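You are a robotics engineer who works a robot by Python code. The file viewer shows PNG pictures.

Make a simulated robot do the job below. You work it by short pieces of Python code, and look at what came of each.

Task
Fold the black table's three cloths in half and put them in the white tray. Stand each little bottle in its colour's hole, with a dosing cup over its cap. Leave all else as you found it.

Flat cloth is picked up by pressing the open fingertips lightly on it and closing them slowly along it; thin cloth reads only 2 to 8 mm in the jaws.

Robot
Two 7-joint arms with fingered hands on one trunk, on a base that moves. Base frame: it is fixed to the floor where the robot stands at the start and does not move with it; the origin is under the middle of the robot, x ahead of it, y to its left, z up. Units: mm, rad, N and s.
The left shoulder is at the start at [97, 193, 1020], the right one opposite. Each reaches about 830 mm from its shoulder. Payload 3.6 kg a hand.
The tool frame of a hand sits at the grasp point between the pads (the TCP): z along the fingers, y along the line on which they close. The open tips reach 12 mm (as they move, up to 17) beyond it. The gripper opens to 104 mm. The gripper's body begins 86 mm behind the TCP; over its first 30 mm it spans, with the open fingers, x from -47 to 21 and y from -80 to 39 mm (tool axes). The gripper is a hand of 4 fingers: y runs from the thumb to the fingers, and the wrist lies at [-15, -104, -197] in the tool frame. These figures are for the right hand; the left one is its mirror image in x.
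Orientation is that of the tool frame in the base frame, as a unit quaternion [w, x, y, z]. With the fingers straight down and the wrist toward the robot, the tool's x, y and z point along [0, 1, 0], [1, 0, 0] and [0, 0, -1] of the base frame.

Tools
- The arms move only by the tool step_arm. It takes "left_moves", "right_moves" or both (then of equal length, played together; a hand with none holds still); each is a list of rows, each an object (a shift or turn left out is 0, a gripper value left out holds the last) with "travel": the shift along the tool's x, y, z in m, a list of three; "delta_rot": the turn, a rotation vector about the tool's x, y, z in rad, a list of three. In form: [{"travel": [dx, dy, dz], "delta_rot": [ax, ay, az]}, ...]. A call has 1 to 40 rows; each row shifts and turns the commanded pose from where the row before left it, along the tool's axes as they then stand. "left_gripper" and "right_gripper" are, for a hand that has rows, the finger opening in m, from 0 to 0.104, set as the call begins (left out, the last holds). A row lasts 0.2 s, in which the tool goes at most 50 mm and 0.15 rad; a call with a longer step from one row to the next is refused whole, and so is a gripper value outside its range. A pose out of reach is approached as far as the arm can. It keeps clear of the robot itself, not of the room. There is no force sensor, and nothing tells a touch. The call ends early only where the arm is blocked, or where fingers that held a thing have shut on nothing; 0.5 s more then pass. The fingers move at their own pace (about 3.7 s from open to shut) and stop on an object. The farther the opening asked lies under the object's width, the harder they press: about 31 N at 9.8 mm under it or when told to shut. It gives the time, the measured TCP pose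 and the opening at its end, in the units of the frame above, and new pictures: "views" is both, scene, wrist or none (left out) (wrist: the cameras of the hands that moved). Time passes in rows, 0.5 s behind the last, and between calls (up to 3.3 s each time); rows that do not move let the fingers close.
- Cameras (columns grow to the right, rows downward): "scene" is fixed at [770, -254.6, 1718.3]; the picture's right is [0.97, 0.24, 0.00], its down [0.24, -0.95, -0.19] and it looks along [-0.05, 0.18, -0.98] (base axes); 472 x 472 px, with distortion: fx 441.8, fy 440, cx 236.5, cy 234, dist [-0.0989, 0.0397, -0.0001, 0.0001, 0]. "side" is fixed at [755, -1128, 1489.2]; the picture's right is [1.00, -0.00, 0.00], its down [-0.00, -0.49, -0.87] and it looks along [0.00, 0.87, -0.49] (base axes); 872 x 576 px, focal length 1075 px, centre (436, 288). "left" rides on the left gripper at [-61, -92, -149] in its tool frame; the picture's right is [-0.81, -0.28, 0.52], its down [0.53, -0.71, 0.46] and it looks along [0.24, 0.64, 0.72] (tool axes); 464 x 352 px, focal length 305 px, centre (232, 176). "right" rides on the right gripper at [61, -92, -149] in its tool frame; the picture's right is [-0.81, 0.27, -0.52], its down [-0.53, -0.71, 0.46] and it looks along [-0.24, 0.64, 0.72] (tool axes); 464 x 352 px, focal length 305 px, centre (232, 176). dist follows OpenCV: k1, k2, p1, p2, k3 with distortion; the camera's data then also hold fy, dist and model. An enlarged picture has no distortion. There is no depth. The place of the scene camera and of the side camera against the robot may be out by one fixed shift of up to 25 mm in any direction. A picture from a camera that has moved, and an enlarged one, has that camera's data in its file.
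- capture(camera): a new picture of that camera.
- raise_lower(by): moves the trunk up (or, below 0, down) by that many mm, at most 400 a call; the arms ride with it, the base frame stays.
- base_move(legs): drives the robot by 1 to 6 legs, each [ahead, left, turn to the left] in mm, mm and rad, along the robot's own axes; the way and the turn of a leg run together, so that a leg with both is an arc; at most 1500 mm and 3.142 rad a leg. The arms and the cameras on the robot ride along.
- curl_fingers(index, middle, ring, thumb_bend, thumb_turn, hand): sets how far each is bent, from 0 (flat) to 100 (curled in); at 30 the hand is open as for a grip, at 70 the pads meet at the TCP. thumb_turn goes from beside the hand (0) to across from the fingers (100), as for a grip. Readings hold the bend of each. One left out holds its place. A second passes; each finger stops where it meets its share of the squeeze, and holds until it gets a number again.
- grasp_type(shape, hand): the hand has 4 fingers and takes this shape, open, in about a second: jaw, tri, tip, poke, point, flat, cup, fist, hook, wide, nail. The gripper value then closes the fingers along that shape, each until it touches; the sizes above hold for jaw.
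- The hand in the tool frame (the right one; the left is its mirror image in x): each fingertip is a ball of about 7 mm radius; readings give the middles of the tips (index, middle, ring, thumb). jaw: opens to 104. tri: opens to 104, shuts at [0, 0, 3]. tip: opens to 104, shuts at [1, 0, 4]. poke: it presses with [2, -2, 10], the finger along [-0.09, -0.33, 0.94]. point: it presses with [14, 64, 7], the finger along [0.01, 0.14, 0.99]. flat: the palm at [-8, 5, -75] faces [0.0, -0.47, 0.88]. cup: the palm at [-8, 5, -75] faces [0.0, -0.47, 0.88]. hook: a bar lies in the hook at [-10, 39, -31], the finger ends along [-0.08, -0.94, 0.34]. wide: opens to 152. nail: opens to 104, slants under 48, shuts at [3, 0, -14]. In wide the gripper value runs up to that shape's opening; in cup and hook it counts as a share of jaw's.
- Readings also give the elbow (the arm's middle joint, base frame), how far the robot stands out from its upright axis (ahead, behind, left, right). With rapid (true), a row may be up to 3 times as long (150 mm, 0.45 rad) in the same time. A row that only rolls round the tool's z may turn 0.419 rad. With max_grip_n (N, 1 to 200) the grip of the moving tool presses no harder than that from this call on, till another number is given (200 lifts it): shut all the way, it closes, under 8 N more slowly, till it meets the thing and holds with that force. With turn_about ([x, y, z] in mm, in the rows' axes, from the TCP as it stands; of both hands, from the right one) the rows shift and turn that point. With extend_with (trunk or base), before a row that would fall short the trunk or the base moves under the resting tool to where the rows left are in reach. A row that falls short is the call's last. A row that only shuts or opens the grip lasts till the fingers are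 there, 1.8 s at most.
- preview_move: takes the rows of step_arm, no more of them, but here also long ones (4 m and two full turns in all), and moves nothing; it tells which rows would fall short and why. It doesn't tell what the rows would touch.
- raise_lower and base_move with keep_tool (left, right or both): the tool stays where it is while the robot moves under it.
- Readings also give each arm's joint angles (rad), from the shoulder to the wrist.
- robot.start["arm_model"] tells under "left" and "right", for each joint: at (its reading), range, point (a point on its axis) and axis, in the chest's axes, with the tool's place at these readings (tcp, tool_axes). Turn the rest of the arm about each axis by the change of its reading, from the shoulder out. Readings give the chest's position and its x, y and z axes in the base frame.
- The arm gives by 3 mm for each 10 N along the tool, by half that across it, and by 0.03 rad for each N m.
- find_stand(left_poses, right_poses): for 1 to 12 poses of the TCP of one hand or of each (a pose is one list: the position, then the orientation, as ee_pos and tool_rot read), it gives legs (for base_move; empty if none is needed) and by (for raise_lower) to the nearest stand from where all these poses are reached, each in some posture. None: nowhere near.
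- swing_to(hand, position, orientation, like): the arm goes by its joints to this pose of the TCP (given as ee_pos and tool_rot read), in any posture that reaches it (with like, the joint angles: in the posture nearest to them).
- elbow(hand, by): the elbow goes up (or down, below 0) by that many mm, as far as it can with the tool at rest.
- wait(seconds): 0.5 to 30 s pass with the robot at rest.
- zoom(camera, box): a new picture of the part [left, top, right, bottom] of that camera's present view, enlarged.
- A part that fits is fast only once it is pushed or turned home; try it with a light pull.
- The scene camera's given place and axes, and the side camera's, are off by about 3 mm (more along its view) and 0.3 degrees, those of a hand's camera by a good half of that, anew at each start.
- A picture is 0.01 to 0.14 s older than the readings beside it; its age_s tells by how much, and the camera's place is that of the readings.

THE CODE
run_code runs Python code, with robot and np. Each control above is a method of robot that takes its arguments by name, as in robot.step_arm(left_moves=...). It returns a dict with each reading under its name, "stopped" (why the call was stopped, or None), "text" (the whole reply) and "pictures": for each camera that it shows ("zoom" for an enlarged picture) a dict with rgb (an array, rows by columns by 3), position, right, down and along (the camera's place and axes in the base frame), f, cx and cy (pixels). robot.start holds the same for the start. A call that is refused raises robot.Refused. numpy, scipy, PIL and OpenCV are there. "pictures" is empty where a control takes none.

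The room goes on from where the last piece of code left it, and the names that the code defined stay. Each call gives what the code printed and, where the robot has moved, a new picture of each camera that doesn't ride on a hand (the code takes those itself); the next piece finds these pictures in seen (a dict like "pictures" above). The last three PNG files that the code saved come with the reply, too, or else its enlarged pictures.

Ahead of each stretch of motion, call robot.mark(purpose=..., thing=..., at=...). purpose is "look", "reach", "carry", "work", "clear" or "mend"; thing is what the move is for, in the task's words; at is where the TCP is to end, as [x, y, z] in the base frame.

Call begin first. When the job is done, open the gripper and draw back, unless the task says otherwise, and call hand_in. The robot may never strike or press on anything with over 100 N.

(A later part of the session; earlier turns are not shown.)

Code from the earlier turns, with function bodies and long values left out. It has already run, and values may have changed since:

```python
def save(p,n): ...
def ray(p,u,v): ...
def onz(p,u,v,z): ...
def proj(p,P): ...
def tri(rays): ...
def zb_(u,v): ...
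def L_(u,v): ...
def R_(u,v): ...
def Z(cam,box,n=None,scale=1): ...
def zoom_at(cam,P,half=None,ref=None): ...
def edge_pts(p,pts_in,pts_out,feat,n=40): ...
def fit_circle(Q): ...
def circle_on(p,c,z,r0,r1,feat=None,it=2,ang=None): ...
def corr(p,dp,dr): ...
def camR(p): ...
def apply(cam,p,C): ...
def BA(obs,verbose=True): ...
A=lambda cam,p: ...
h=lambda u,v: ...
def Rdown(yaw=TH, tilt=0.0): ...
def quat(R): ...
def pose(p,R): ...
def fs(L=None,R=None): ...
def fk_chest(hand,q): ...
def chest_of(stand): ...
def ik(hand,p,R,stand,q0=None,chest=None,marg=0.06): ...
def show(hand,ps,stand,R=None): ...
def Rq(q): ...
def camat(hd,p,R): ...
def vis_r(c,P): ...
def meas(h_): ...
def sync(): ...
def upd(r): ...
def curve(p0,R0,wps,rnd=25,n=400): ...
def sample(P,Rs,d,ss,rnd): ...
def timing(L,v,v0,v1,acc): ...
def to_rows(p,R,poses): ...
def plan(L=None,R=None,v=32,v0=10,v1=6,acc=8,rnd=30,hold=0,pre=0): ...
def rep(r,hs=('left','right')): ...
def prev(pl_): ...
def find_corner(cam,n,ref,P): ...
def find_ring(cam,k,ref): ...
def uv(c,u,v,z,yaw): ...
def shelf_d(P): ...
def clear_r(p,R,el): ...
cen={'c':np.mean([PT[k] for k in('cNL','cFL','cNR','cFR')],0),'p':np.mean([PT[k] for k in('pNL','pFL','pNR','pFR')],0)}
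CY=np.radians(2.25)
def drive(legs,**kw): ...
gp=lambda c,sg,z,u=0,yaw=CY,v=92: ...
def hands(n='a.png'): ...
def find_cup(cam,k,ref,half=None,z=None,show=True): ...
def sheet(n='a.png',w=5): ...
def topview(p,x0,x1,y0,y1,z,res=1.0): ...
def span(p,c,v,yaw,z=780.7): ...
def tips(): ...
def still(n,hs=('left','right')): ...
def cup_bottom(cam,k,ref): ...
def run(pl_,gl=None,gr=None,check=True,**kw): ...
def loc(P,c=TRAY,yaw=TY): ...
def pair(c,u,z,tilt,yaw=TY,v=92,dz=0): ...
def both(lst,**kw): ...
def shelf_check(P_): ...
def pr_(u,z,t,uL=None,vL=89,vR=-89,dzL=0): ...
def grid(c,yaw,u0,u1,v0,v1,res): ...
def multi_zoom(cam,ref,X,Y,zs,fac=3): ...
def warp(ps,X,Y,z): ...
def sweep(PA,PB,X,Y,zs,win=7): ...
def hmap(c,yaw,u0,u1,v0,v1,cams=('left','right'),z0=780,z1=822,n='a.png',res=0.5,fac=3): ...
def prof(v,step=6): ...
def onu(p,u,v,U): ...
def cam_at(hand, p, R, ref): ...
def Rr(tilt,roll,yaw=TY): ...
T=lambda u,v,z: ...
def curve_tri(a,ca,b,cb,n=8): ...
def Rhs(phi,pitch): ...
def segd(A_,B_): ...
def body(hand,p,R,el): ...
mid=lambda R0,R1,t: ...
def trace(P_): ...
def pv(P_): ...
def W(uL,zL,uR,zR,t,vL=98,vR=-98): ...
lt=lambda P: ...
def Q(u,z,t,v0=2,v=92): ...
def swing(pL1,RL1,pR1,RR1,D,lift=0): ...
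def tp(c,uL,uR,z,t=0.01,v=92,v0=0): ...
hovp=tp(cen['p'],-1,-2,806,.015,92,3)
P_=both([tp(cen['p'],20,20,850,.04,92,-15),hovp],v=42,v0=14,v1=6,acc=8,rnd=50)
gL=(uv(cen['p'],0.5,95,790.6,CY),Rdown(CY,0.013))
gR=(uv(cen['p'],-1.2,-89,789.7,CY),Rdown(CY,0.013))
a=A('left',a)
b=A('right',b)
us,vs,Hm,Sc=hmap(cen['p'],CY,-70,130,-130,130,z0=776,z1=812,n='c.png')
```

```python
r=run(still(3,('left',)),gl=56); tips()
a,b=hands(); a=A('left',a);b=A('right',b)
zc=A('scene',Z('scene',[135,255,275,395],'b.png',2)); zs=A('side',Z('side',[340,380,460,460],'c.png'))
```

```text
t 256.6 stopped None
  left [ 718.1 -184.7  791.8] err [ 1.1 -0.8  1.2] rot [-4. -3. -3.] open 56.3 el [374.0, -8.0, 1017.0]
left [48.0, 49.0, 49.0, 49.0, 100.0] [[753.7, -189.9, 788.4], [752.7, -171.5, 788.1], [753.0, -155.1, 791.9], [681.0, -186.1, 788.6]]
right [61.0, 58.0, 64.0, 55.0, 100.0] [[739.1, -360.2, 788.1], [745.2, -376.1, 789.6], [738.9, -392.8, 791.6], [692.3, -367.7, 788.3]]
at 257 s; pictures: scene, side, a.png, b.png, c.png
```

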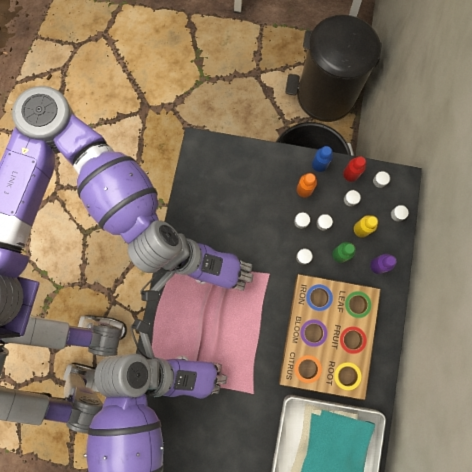

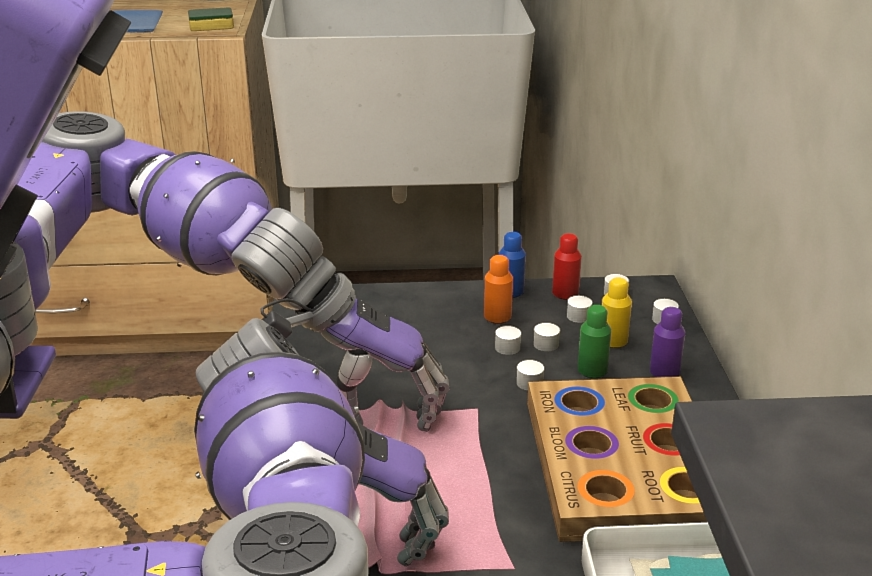

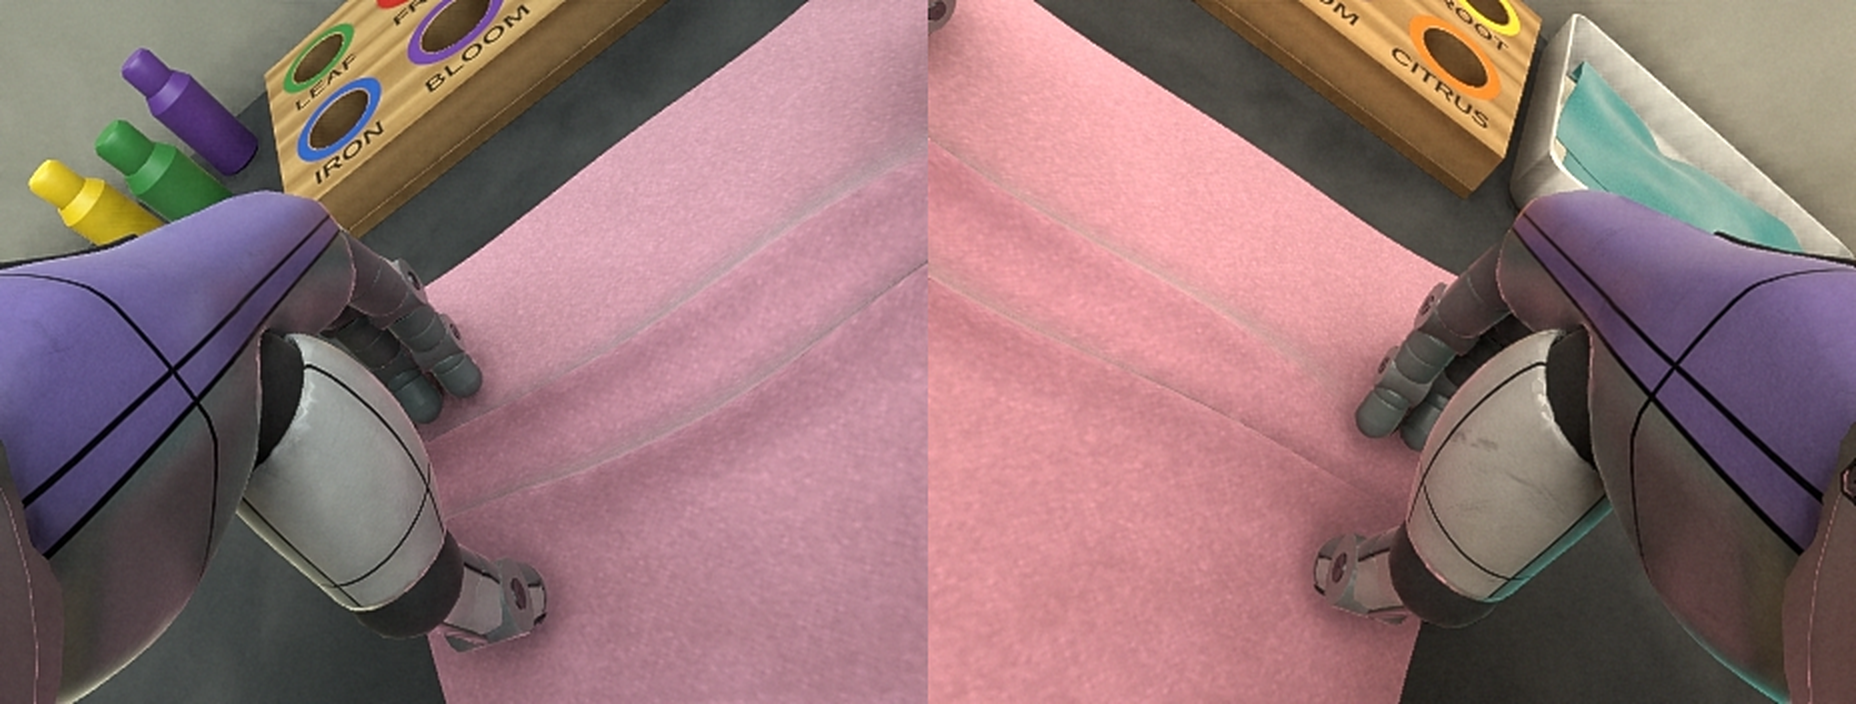

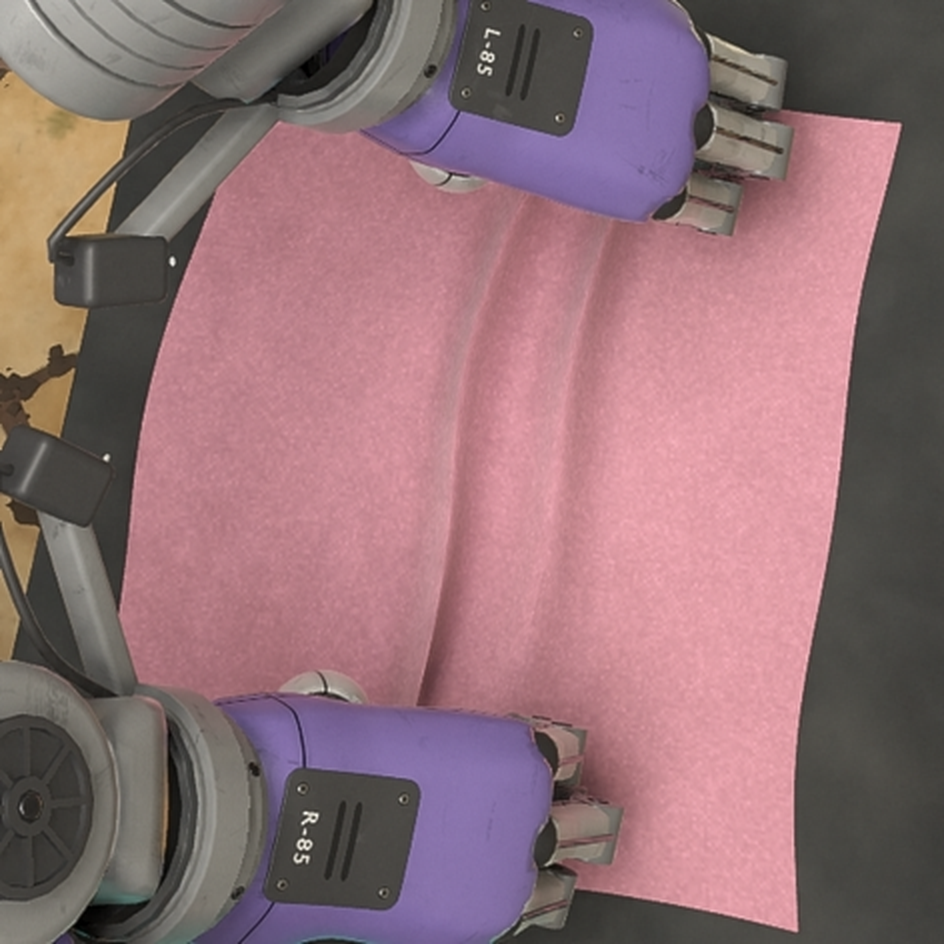

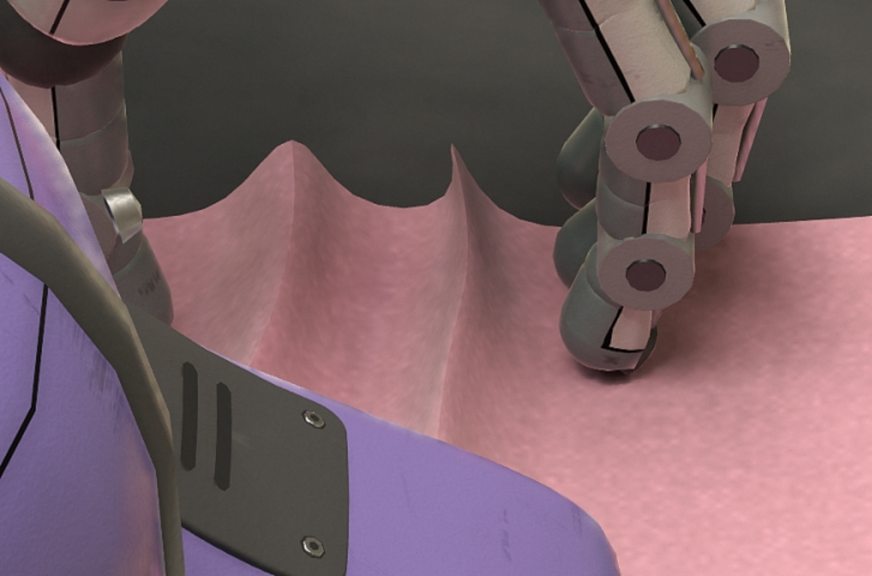

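```python
lp=lambda P:loc(P,cen['p'],CY).round(0).tolist()
print('near crest L',[lp(onz(a,*h(*x),794)) for x in [(452,516),(560,478),(700,415),(925,265)]])
print('far crest L',[lp(onz(a,*h(*x),793)) for x in [(435,440),(520,397),(700,298)]])
print('near crest R',[lp(onz(b,*h(x-928,y),795)) for x,y in [(1400,508),(1300,452),(1150,378),(930,272)]])
print('scene near crest',[lp(onz(zc,*h(*x),794)) for x in [(525,200),(465,370),(425,700)]],'far',[lp(onz(zc,*h(*x),793)) for x in [(612,225),(570,400)]])
print('edges',[lp(onz(zc,*h(*x),781)) for x in [(218,190),(150,390),(120,605),(900,123),(858,310),(830,550),(797,740),(798,930)]])
```

```text
near crest L [[-8.0, 105.0], [-15.0, 71.0], [-19.0, 32.0], [-14.0, -28.0]]
far crest L [[19.0, 104.0], [16.0, 72.0], [12.0, 14.0]]
near crest R [[-11.0, -95.0], [-12.0, -61.0], [-15.0, -18.0], [-19.0, 35.0]]
scene near crest [[-13.0, 79.0], [-20.0, 24.0], [-11.0, -75.0]] far [[15.0, 77.0], [14.0, 22.0]]
edges [[-110.0, 64.0], [-117.0, -2.0], [-111.0, -67.0], [99.0, 127.0], [96.0, 67.0], [102.0, -7.0], [103.0, -65.0], [114.0, -120.0]]
at 257 s; pictures: none, as the robot has not moved
```

```python
RP=Rdown(CY,0.012); Pp=lambda u,v,z:uv(cen['p'],u,v,z,CY)
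robot.mark(purpose='reach',thing='pink cloth',at=[float(x) for x in Pp(-11,3,793)])
Lp=[Pp(1,95,799),Pp(0,95,807),Pp(-3,95,810),Pp(-7,95,810),Pp(-10,95,809),Pp(-11,95,807),Pp(-11,95,803),Pp(-11,95,798),Pp(-11,95,795),Pp(-11,95,793.8)]
Rp=[Pp(-2,-89,793),Pp(-3,-89,796),Pp(-6,-89,797),Pp(-9,-89,797),Pp(-10.5,-89,796),Pp(-10.5,-89,795)]+[Pp(-10.5,-89,793.6)]*4
r=run({'left':[(p,RP) for p in Lp],'right':[(p,RP) for p in Rp]},gl=23,gr=30,max_grip_n=9); tips()
a,b=hands(); a=A('left',a);b=A('right',b); zs=A('side',Z('side',[340,380,460,460],'c.png'))
```

```text
t 259.0 stopped None
  left [ 705.3 -184.7  793.8] err [-0.3 -0.3  0. ] rot [-2. -1. -3.] open 23.0 el [361.0, -9.0, 1018.0]
  right [ 712.5 -367.8  793.3] err [-0.8  0.4 -0.3] rot [4. 5. 0.] open 27.5 el [681.0, -666.0, 1016.0]
left [61.0, 62.0, 61.0, 61.0, 100.0] [[723.3, -190.3, 789.7], [722.9, -173.0, 790.5], [722.5, -155.9, 794.3], [685.0, -186.3, 790.5]]
right [59.0, 59.0, 58.0, 59.0, 100.0] [[734.2, -361.2, 789.2], [735.2, -377.9, 788.9], [736.7, -393.2, 793.2], [689.1, -368.4, 789.6]]
at 259 s; pictures: scene, side, a.png, c.png
```

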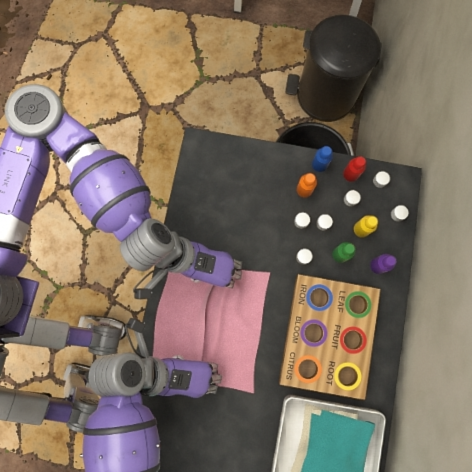

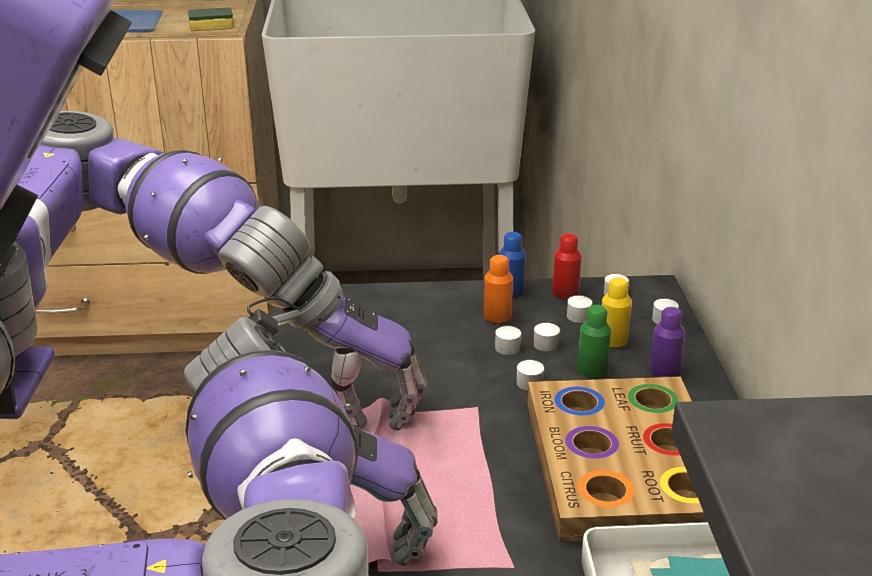

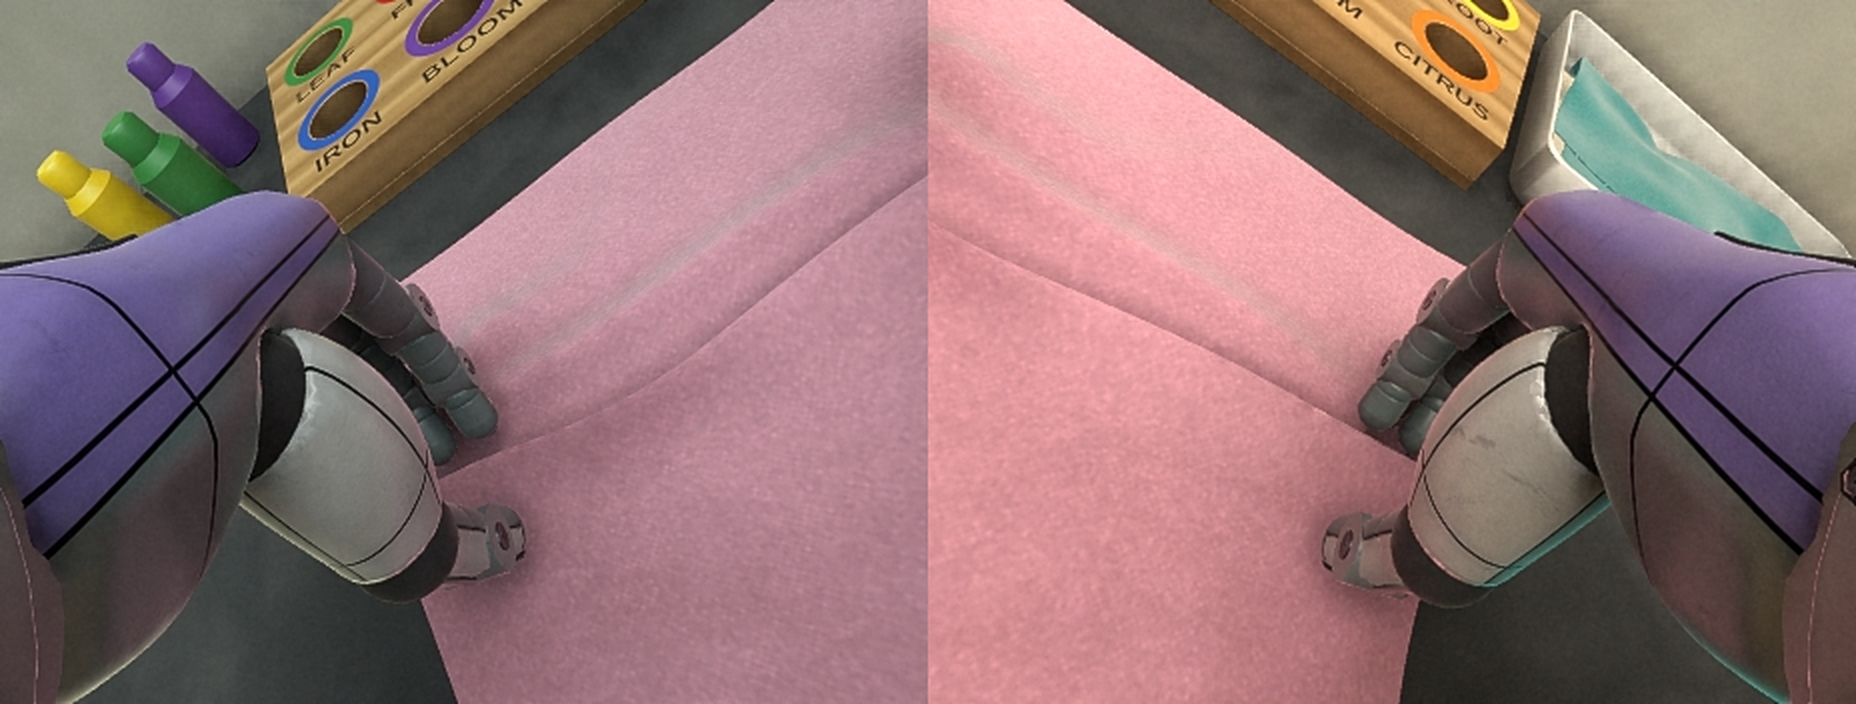

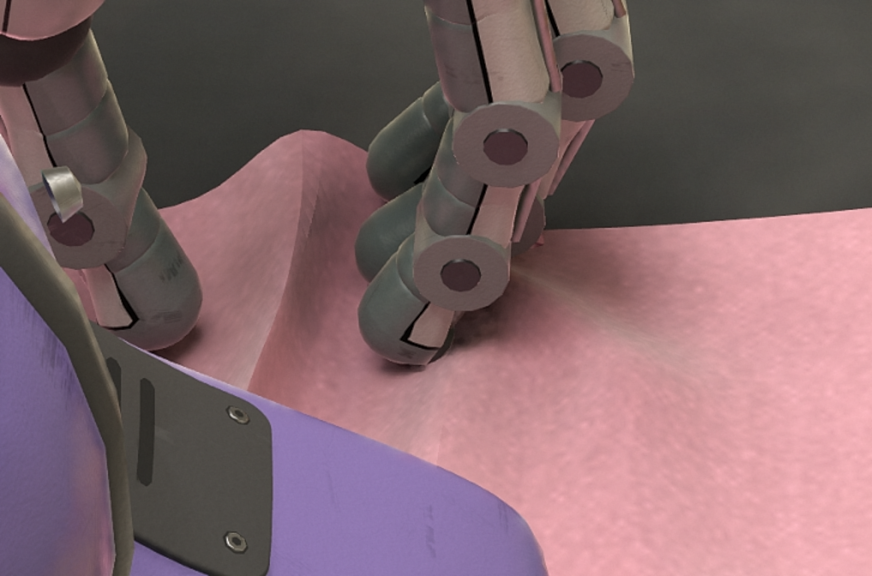

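```python
r=run({'left':[(Pp(-10.5,95,792.6),RP)]*8,'right':[(Pp(-10,-89,793.2),RP)]*8},gl=0,gr=0,max_grip_n=7.9); tips()
robot.mark(purpose='work',thing='pink cloth',at=[float(x) for x in Pp(-8,3,850)])
P_=both([tp(cen['p'],-10,-10,802,.02,92,3),tp(cen['p'],-6,-6,850,.06,92,3)],v=16,v0=3,v1=10,acc=3,rnd=5)
r=run(P_); tips()
a,b=hands(); a=A('left',a);b=A('right',b); zc=A('scene',Z('scene',[135,255,275,395],'b.png',2)); zs=A('side',Z('side',[300,330,520,576],'c.png'))
```

```text
t 261.0 stopped None
  left [ 706.3 -184.8  792.9] err [ 0.2 -0.4  0.3] rot [-2. -1. -5.] open 0.0 el [363.0, -9.0, 1018.0]
  right [ 712.4 -367.7  793.1] err [-1.4  0.5 -0.1] rot [4. 5. 0.] open 0.0 el [681.0, -666.0, 1015.0]
left [70.0, 71.0, 72.0, 70.0, 100.0] [[711.0, -190.2, 788.9], [710.1, -173.7, 788.0], [705.4, -157.8, 793.4], [697.7, -185.1, 789.1]]
right [70.0, 71.0, 72.0, 70.0, 100.0] [[716.6, -360.8, 789.3], [716.0, -378.1, 789.7], [712.1, -395.0, 793.2], [704.5, -368.2, 788.8]]
t 262.9 stopped None
  left [ 710.5 -184.6  848.8] err [-0.1 -0.4 -1.2] rot [-3.  5. -3.] open 0.0 el [357.0, -9.0, 1022.0]
  right [ 717.2 -367.6  849.4] err [-0.6  0.5 -0.6] rot [-3.  8.  0.] open 0.0 el [680.0, -666.0, 1049.0]
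left [69.0, 71.0, 72.0, 70.0, 100.0] [[715.4, -190.0, 845.0], [713.2, -173.4, 844.5], [709.5, -157.6, 849.2], [702.0, -184.9, 844.6]]
right [70.0, 71.0, 72.0, 70.0, 100.0] [[721.3, -360.3, 844.4], [721.0, -378.0, 846.2], [716.9, -394.9, 849.6], [709.5, -368.1, 844.8]]
at 263 s; pictures: scene, side, a.png, b.png, c.png
```

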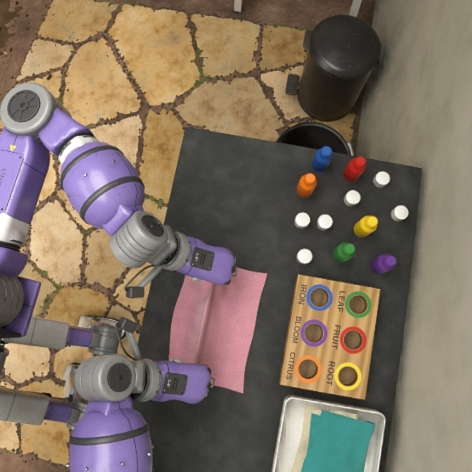

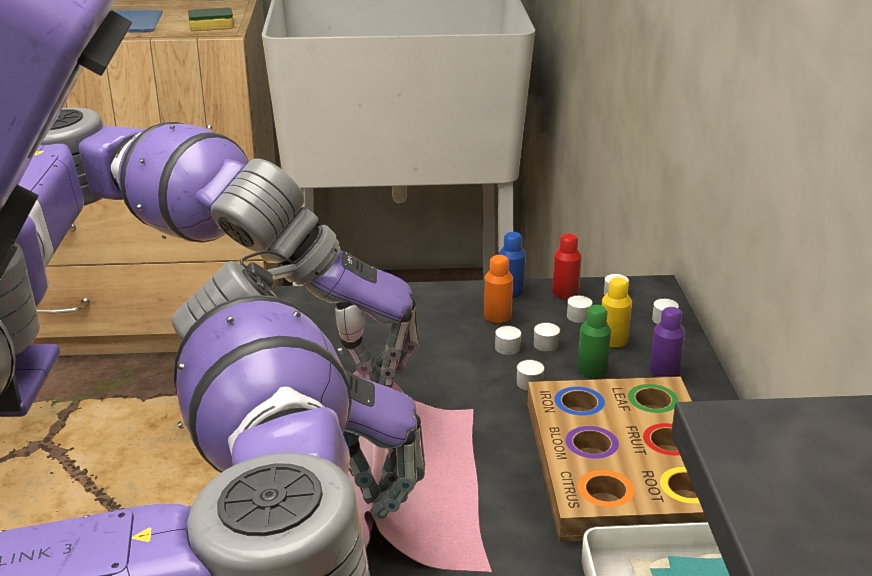

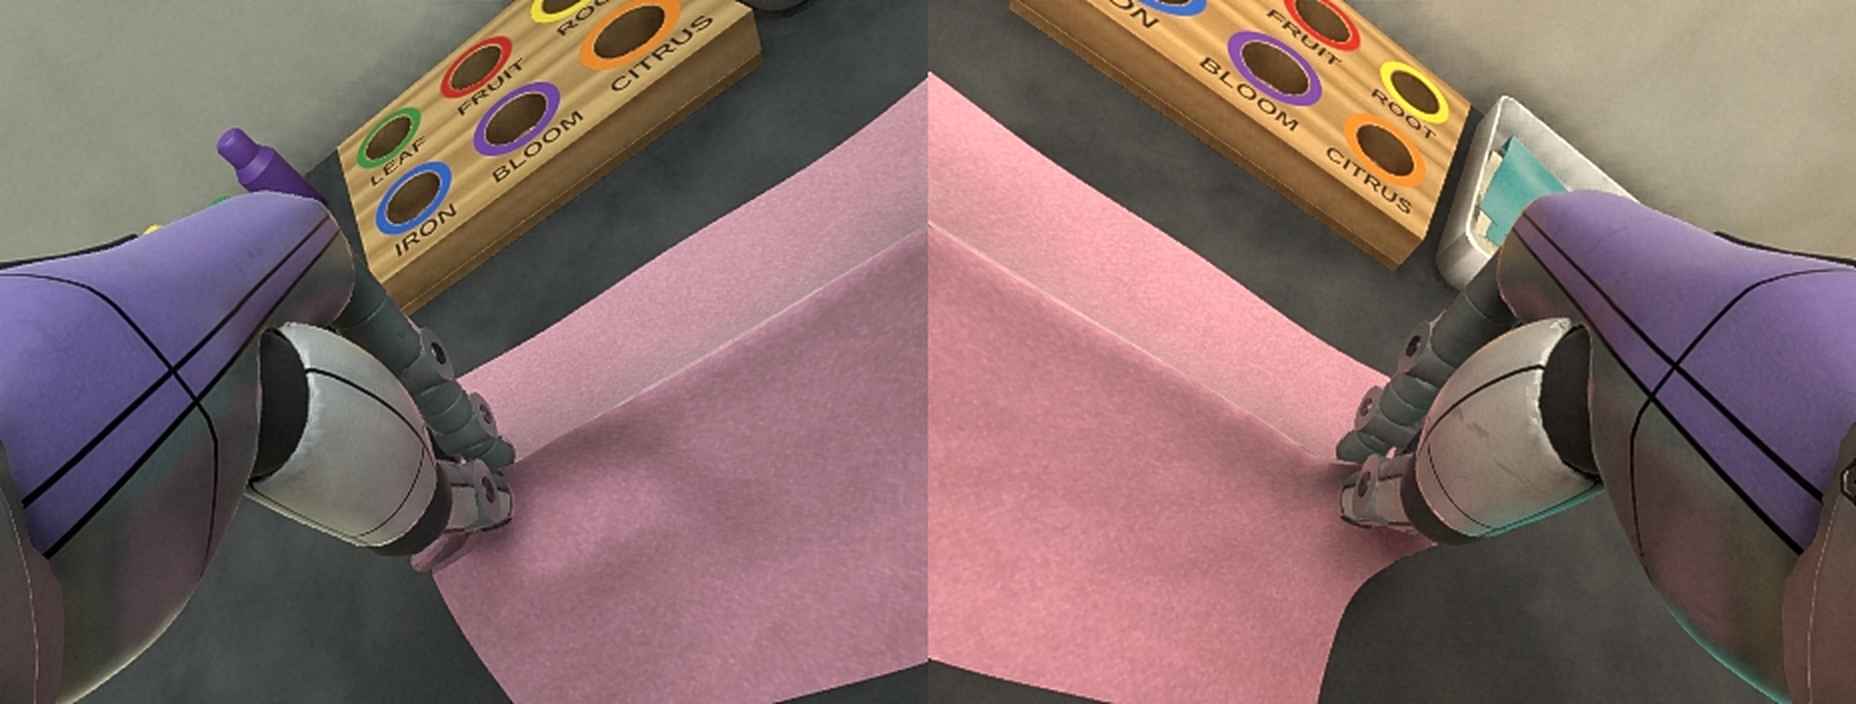

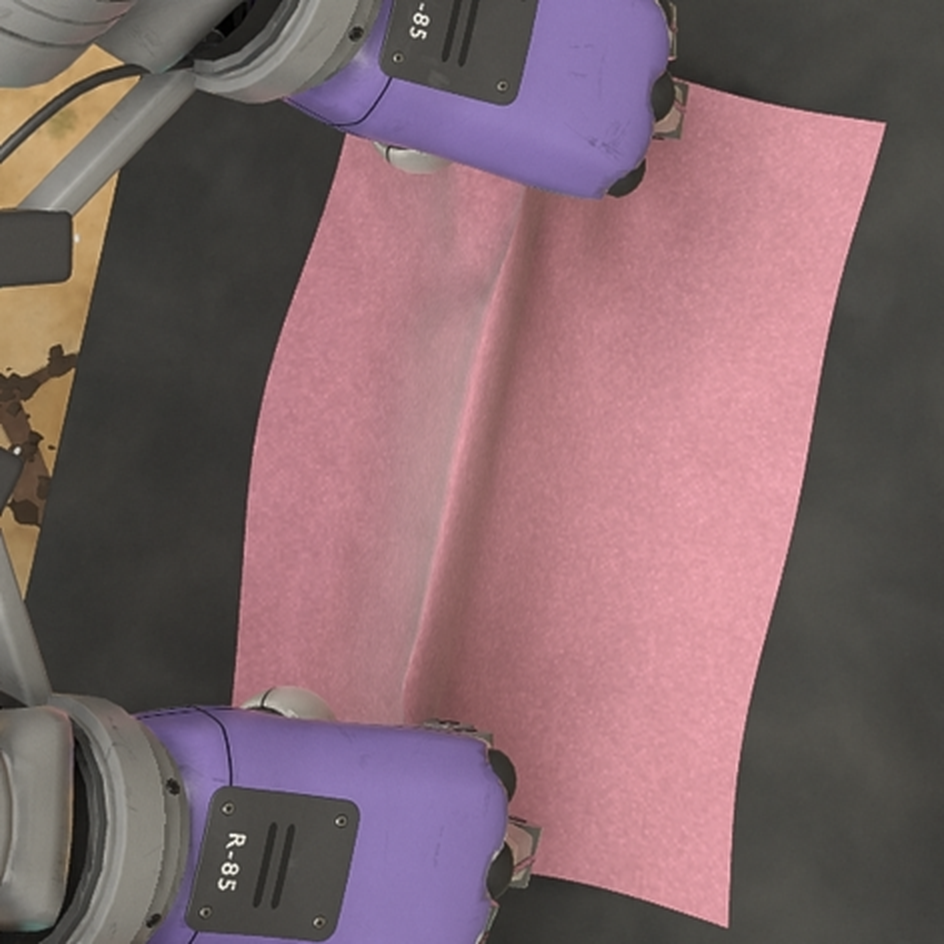

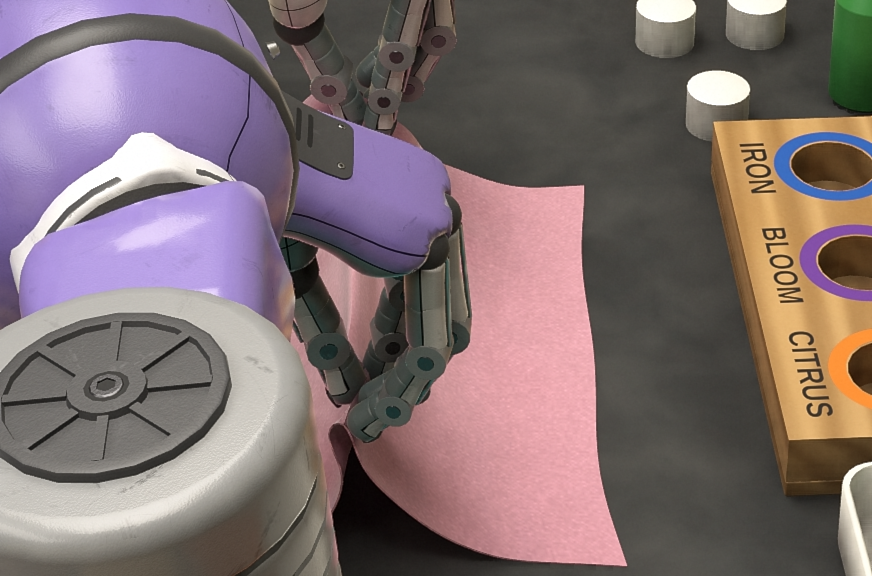

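```python
robot.mark(purpose='carry',thing='pink cloth',at=[float(x) for x in T(45,4,815)])
P_=both([tp(cen['p'],5,5,915,.15,92,0),tp(cen['p'],70,70,966,.25,92,-80),Q(-115,968,.25,35),Q(-70,950,.2,4)],v=24,v0=8,v1=5,acc=4,rnd=45)
print(len(P_['left']),shelf_check(P_))
r=run(P_)
a,b=hands(); a=A('left',a);b=A('right',b); zc=A('scene',Z('scene',[262,372,362,472],'c.png',2))
```

```text
21 105.1396128303318
t 267.8 stopped None
  left [ 932.2 -431.3  948.2] err [-0.2 -0.4 -1.8] rot [-4.  3.  1.] open 0.0 el [643.0, -179.0, 1072.0]
  right [ 942. -614.  948.] err [-0.4  0.7 -2. ] rot [ 3.  2. -4.] open 0.0 el [633.0, -868.0, 1080.0]
at 268 s; pictures: scene, side, a.png, c.png
```

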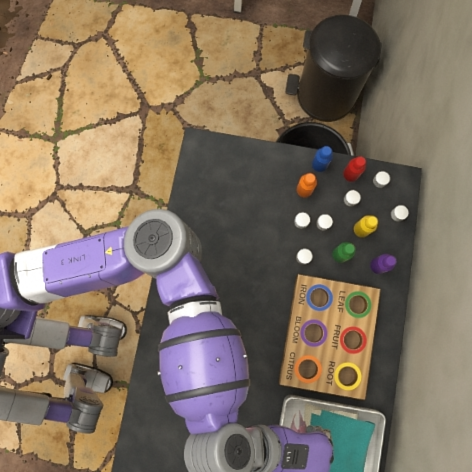

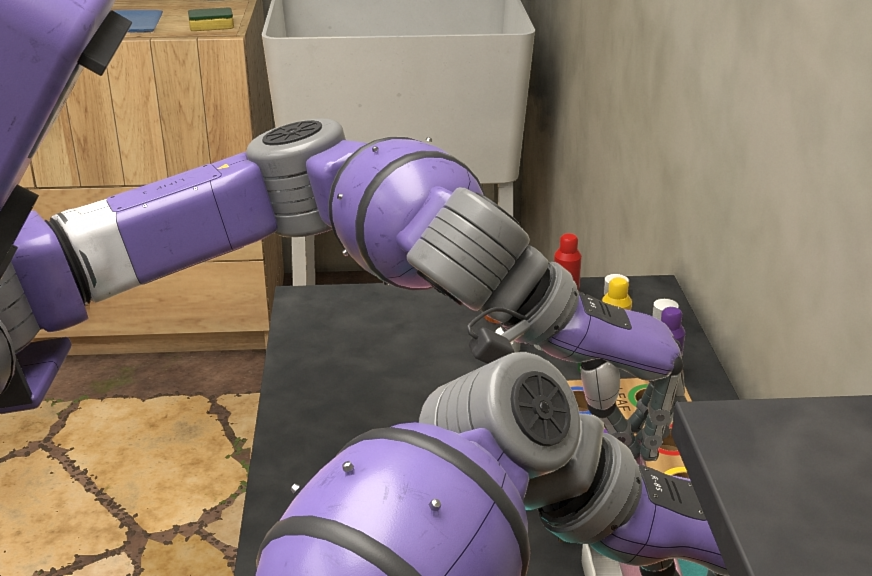

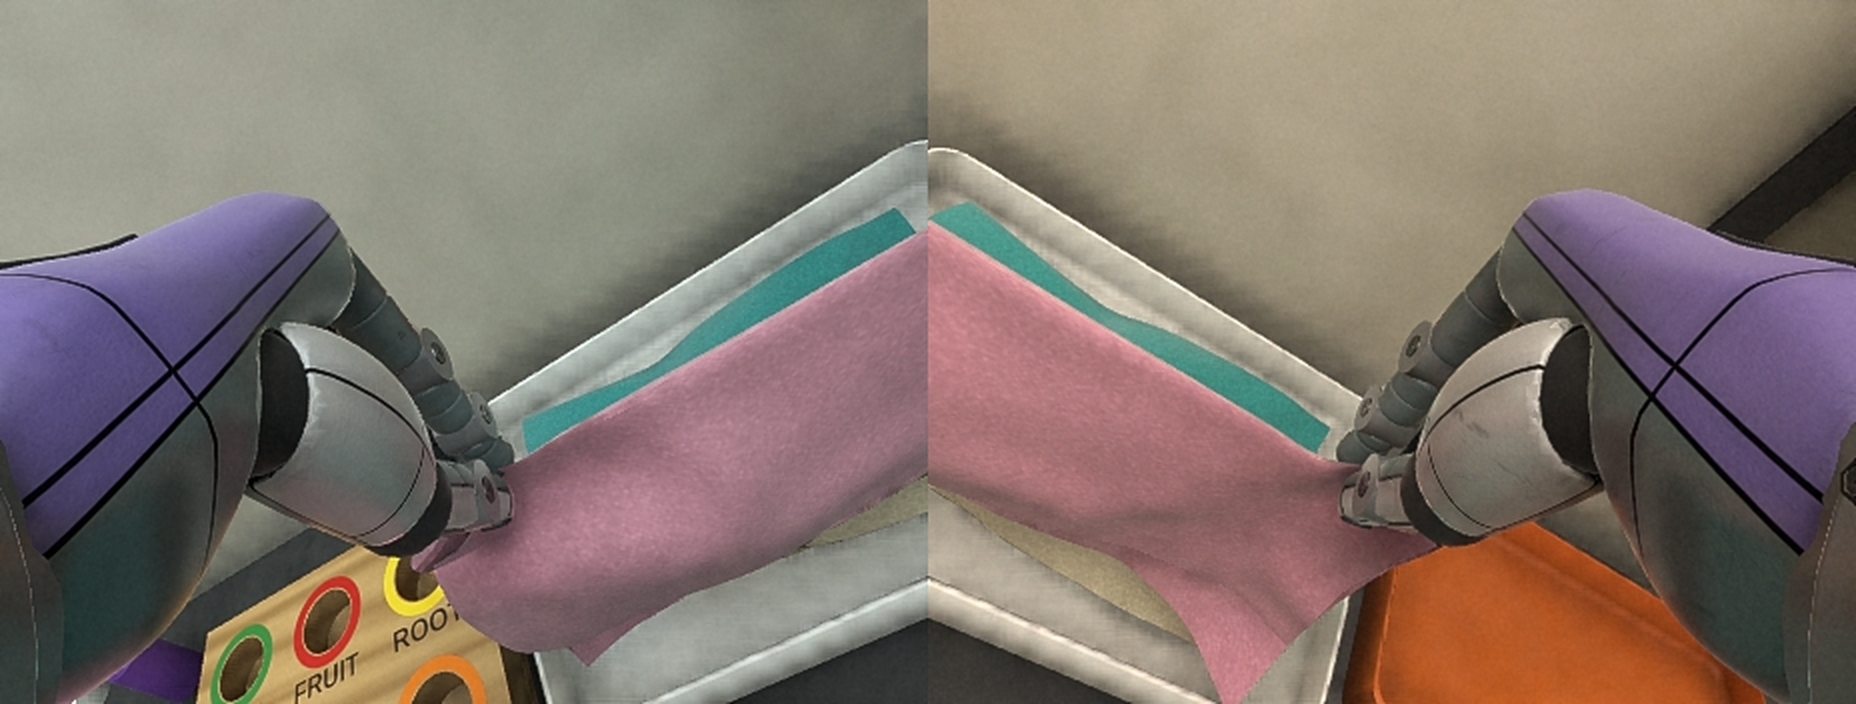

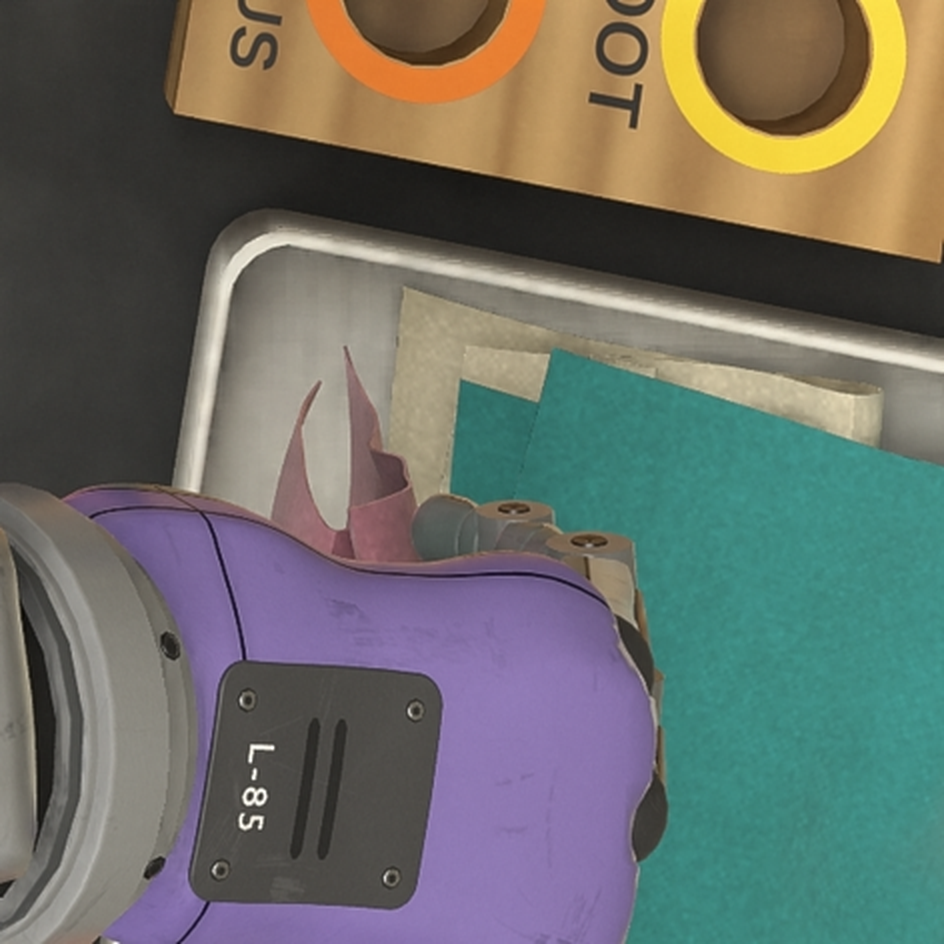

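```python
P,e=tri([ray(a,*h(587,666)),ray(zc,*h(346,346))]); print('far L',loc(P).round(0),P[2].round(0),e)
for z in (835,845,855): P=onz(zc,*h(320,380),z); print('near L',z,loc(P).round(0),(proj(a,P)*2).round(0))
for U in (-90,-80,-70): print(U,onu(b,*h(1230-928,712),U).round(0),onu(b,*h(1298-928,642),U).round(0))
P_=both([Q(-56,925,.2,4),Q(-28,913,.17,4),Q(-36,905,.15,4)],v=12,v0=6,v1=4,acc=3,rnd=8)
print(shelf_check(P_))
r=run(P_)
a,b=hands(); a=A('left',a);b=A('right',b); zc=A('scene',Z('scene',[262,372,362,472],'c.png',2))
```

```text
far L [-73. 129.] 809.0 [1.5, 1.5]
near L 835 [-80. 125.] [573. 657.]
near L 845 [-81. 127.] [558. 655.]
near L 855 [-83. 129.] [543. 653.]
-90 [ -90. -117.  789.] [ -90. -106.  873.]
-80 [ -80. -126.  760.] [ -80. -114.  852.]
-70 [ -70. -135.  731.] [ -70. -122.  831.]
100.52773488002542
t 270.1 stopped None
  left [ 966.3 -429.7  903.8] err [-0.1 -0.6 -1.2] rot [-4. -6.  1.] open 0.0 el [654.0, -195.0, 1053.0]
  right [ 975.9 -612.6  902.7] err [-0.4  0.2 -2.3] rot [ 3. -1. -3.] open 0.0 el [648.0, -847.0, 1059.0]
at 271 s; pictures: scene, side, a.png, c.png
```

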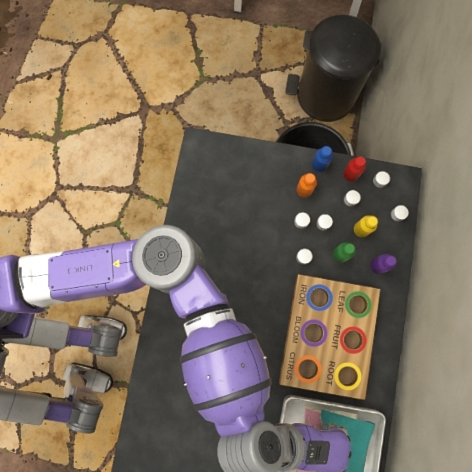

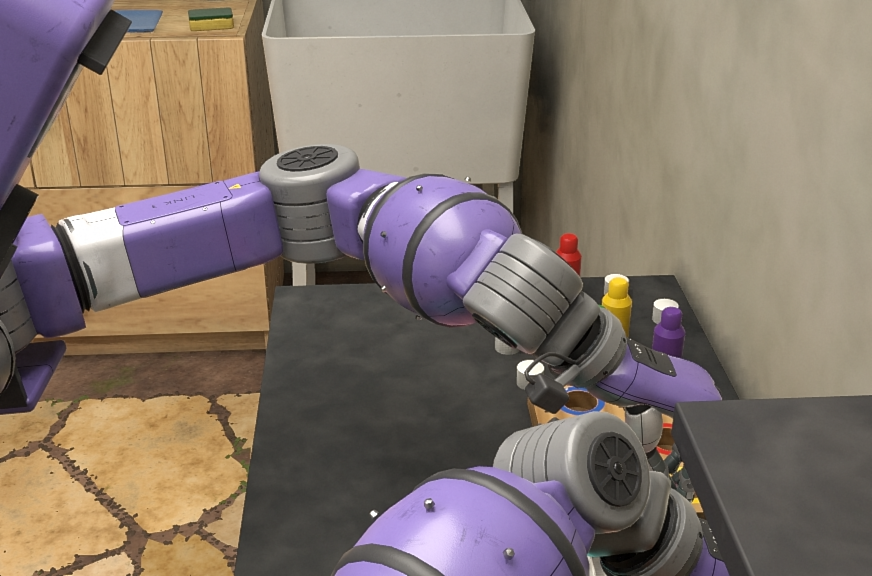

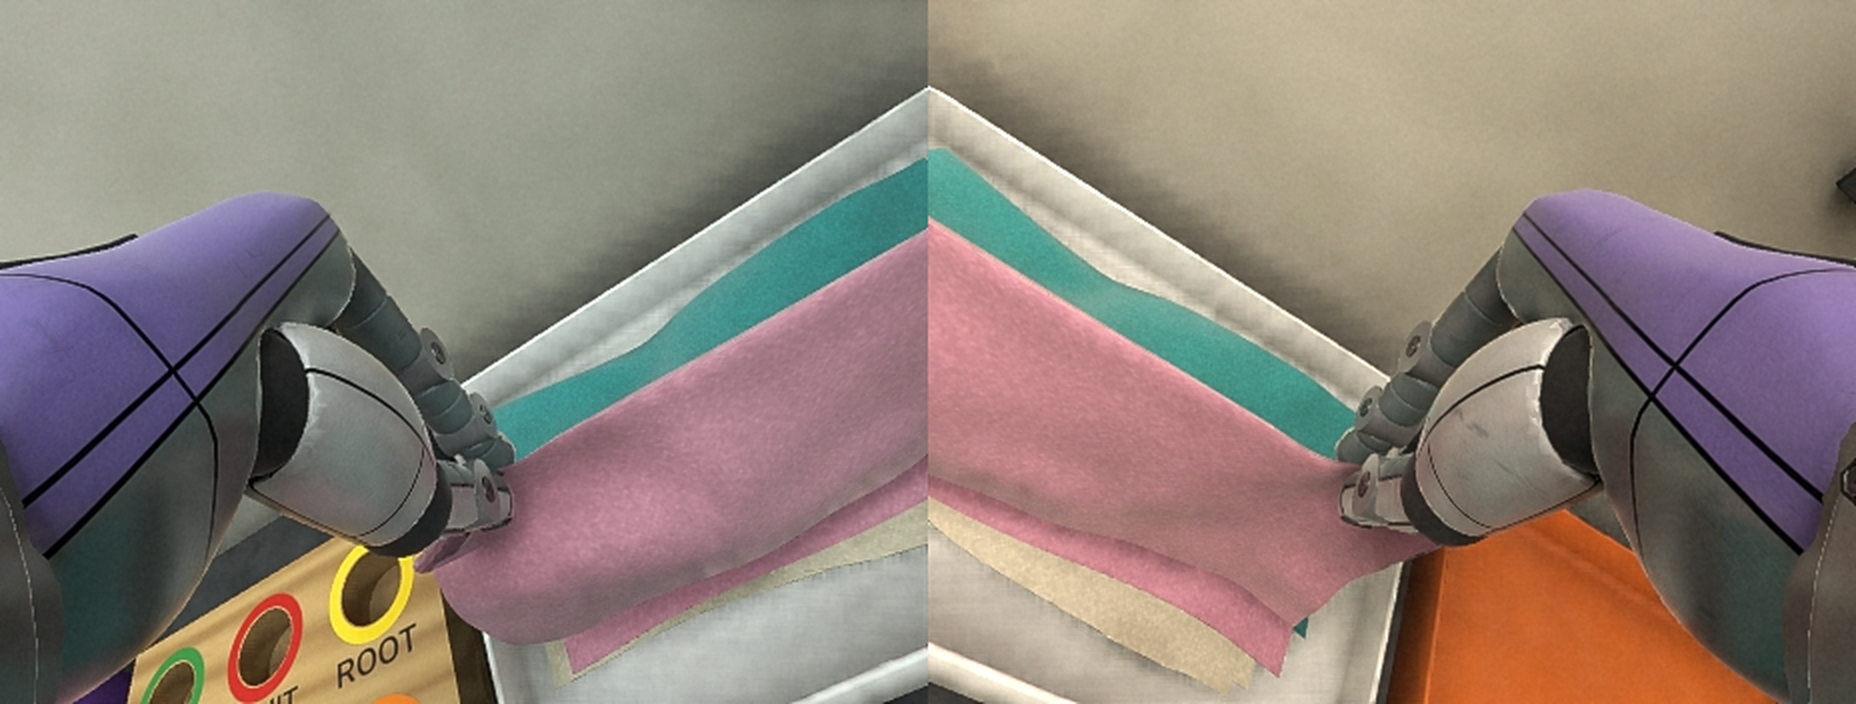

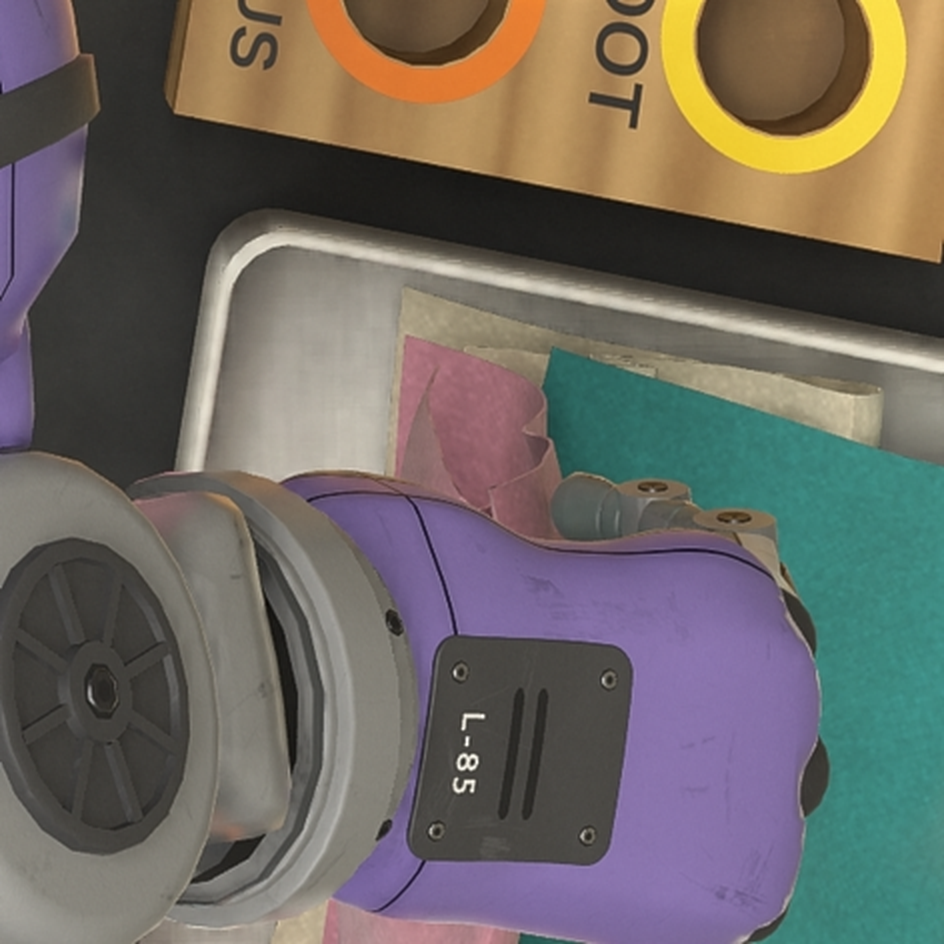

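```python
print('bottom',[loc(onz(a,*h(*x),788)).round(0).tolist() for x in [(570,675),(700,603),(925,497)]],[loc(onz(b,*h(x-928,y),788)).round(0).tolist() for x,y in [(930,496),(1100,570),(1280,678)]])
for z in (790,796,802): print(z,'top',[loc(onz(a,*h(*x),z)).round(0).tolist() for x in [(565,637),(640,600),(760,555),(850,497),(925,460)]],[loc(onz(b,*h(x-928,y),z)).round(0).tolist() for x,y in [(930,470),(1030,505),(1150,545),(1298,625)]],loc(onz(zc,*h(437,367),z)).round(0))
```

```text
bottom [[-55.0, 130.0], [-51.0, 70.0], [-52.0, -17.0]] [[-52.0, 26.0], [-50.0, -37.0], [-58.0, -119.0]]
790 top [[-41.0, 126.0], [-41.0, 91.0], [-46.0, 41.0], [-41.0, 3.0], [-41.0, -25.0]] [[-45.0, 31.0], [-41.0, -3.0], [-35.0, -48.0], [-37.0, -118.0]] [-48. 125.]
796 top [[-44.0, 124.0], [-44.0, 89.0], [-48.0, 41.0], [-44.0, 4.0], [-44.0, -24.0]] [[-48.0, 30.0], [-44.0, -3.0], [-37.0, -48.0], [-40.0, -116.0]] [-49. 126.]
802 top [[-47.0, 122.0], [-46.0, 88.0], [-51.0, 41.0], [-46.0, 4.0], [-46.0, -22.0]] [[-50.0, 28.0], [-46.0, -4.0], [-40.0, -47.0], [-42.0, -114.0]] [-50. 127.]
at 271 s; pictures: none, as the robot has not moved
```

```python
P_=both([Q(-50,909,.16,4),Q(-49,900,.16,4),Q(-25,889,.18,4),Q(18,859,.2,4),Q(38,830,.18,4),Q(47,816,.15,4)],v=15,v0=5,v1=5,acc=3,rnd=8)
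r=run(P_)
a,b=hands(); a=A('left',a);b=A('right',b); zc=A('scene',Z('scene',[272,372,392,472],'c.png',2))
```

```text
t 274.0 stopped None
  left [1048.9 -425.1  814.8] err [-0.3 -0.5 -1.2] rot [ 0. -2. -2.] open 0.0 el [675.0, -256.0, 1004.0]
  right [1058.4 -607.6  813.6] err [-0.8  0.7 -2.4] rot [ 0. -1. -0.] open 0.0 el [676.0, -774.0, 1010.0]
at 274 s; pictures: scene, side, a.png, c.png
```

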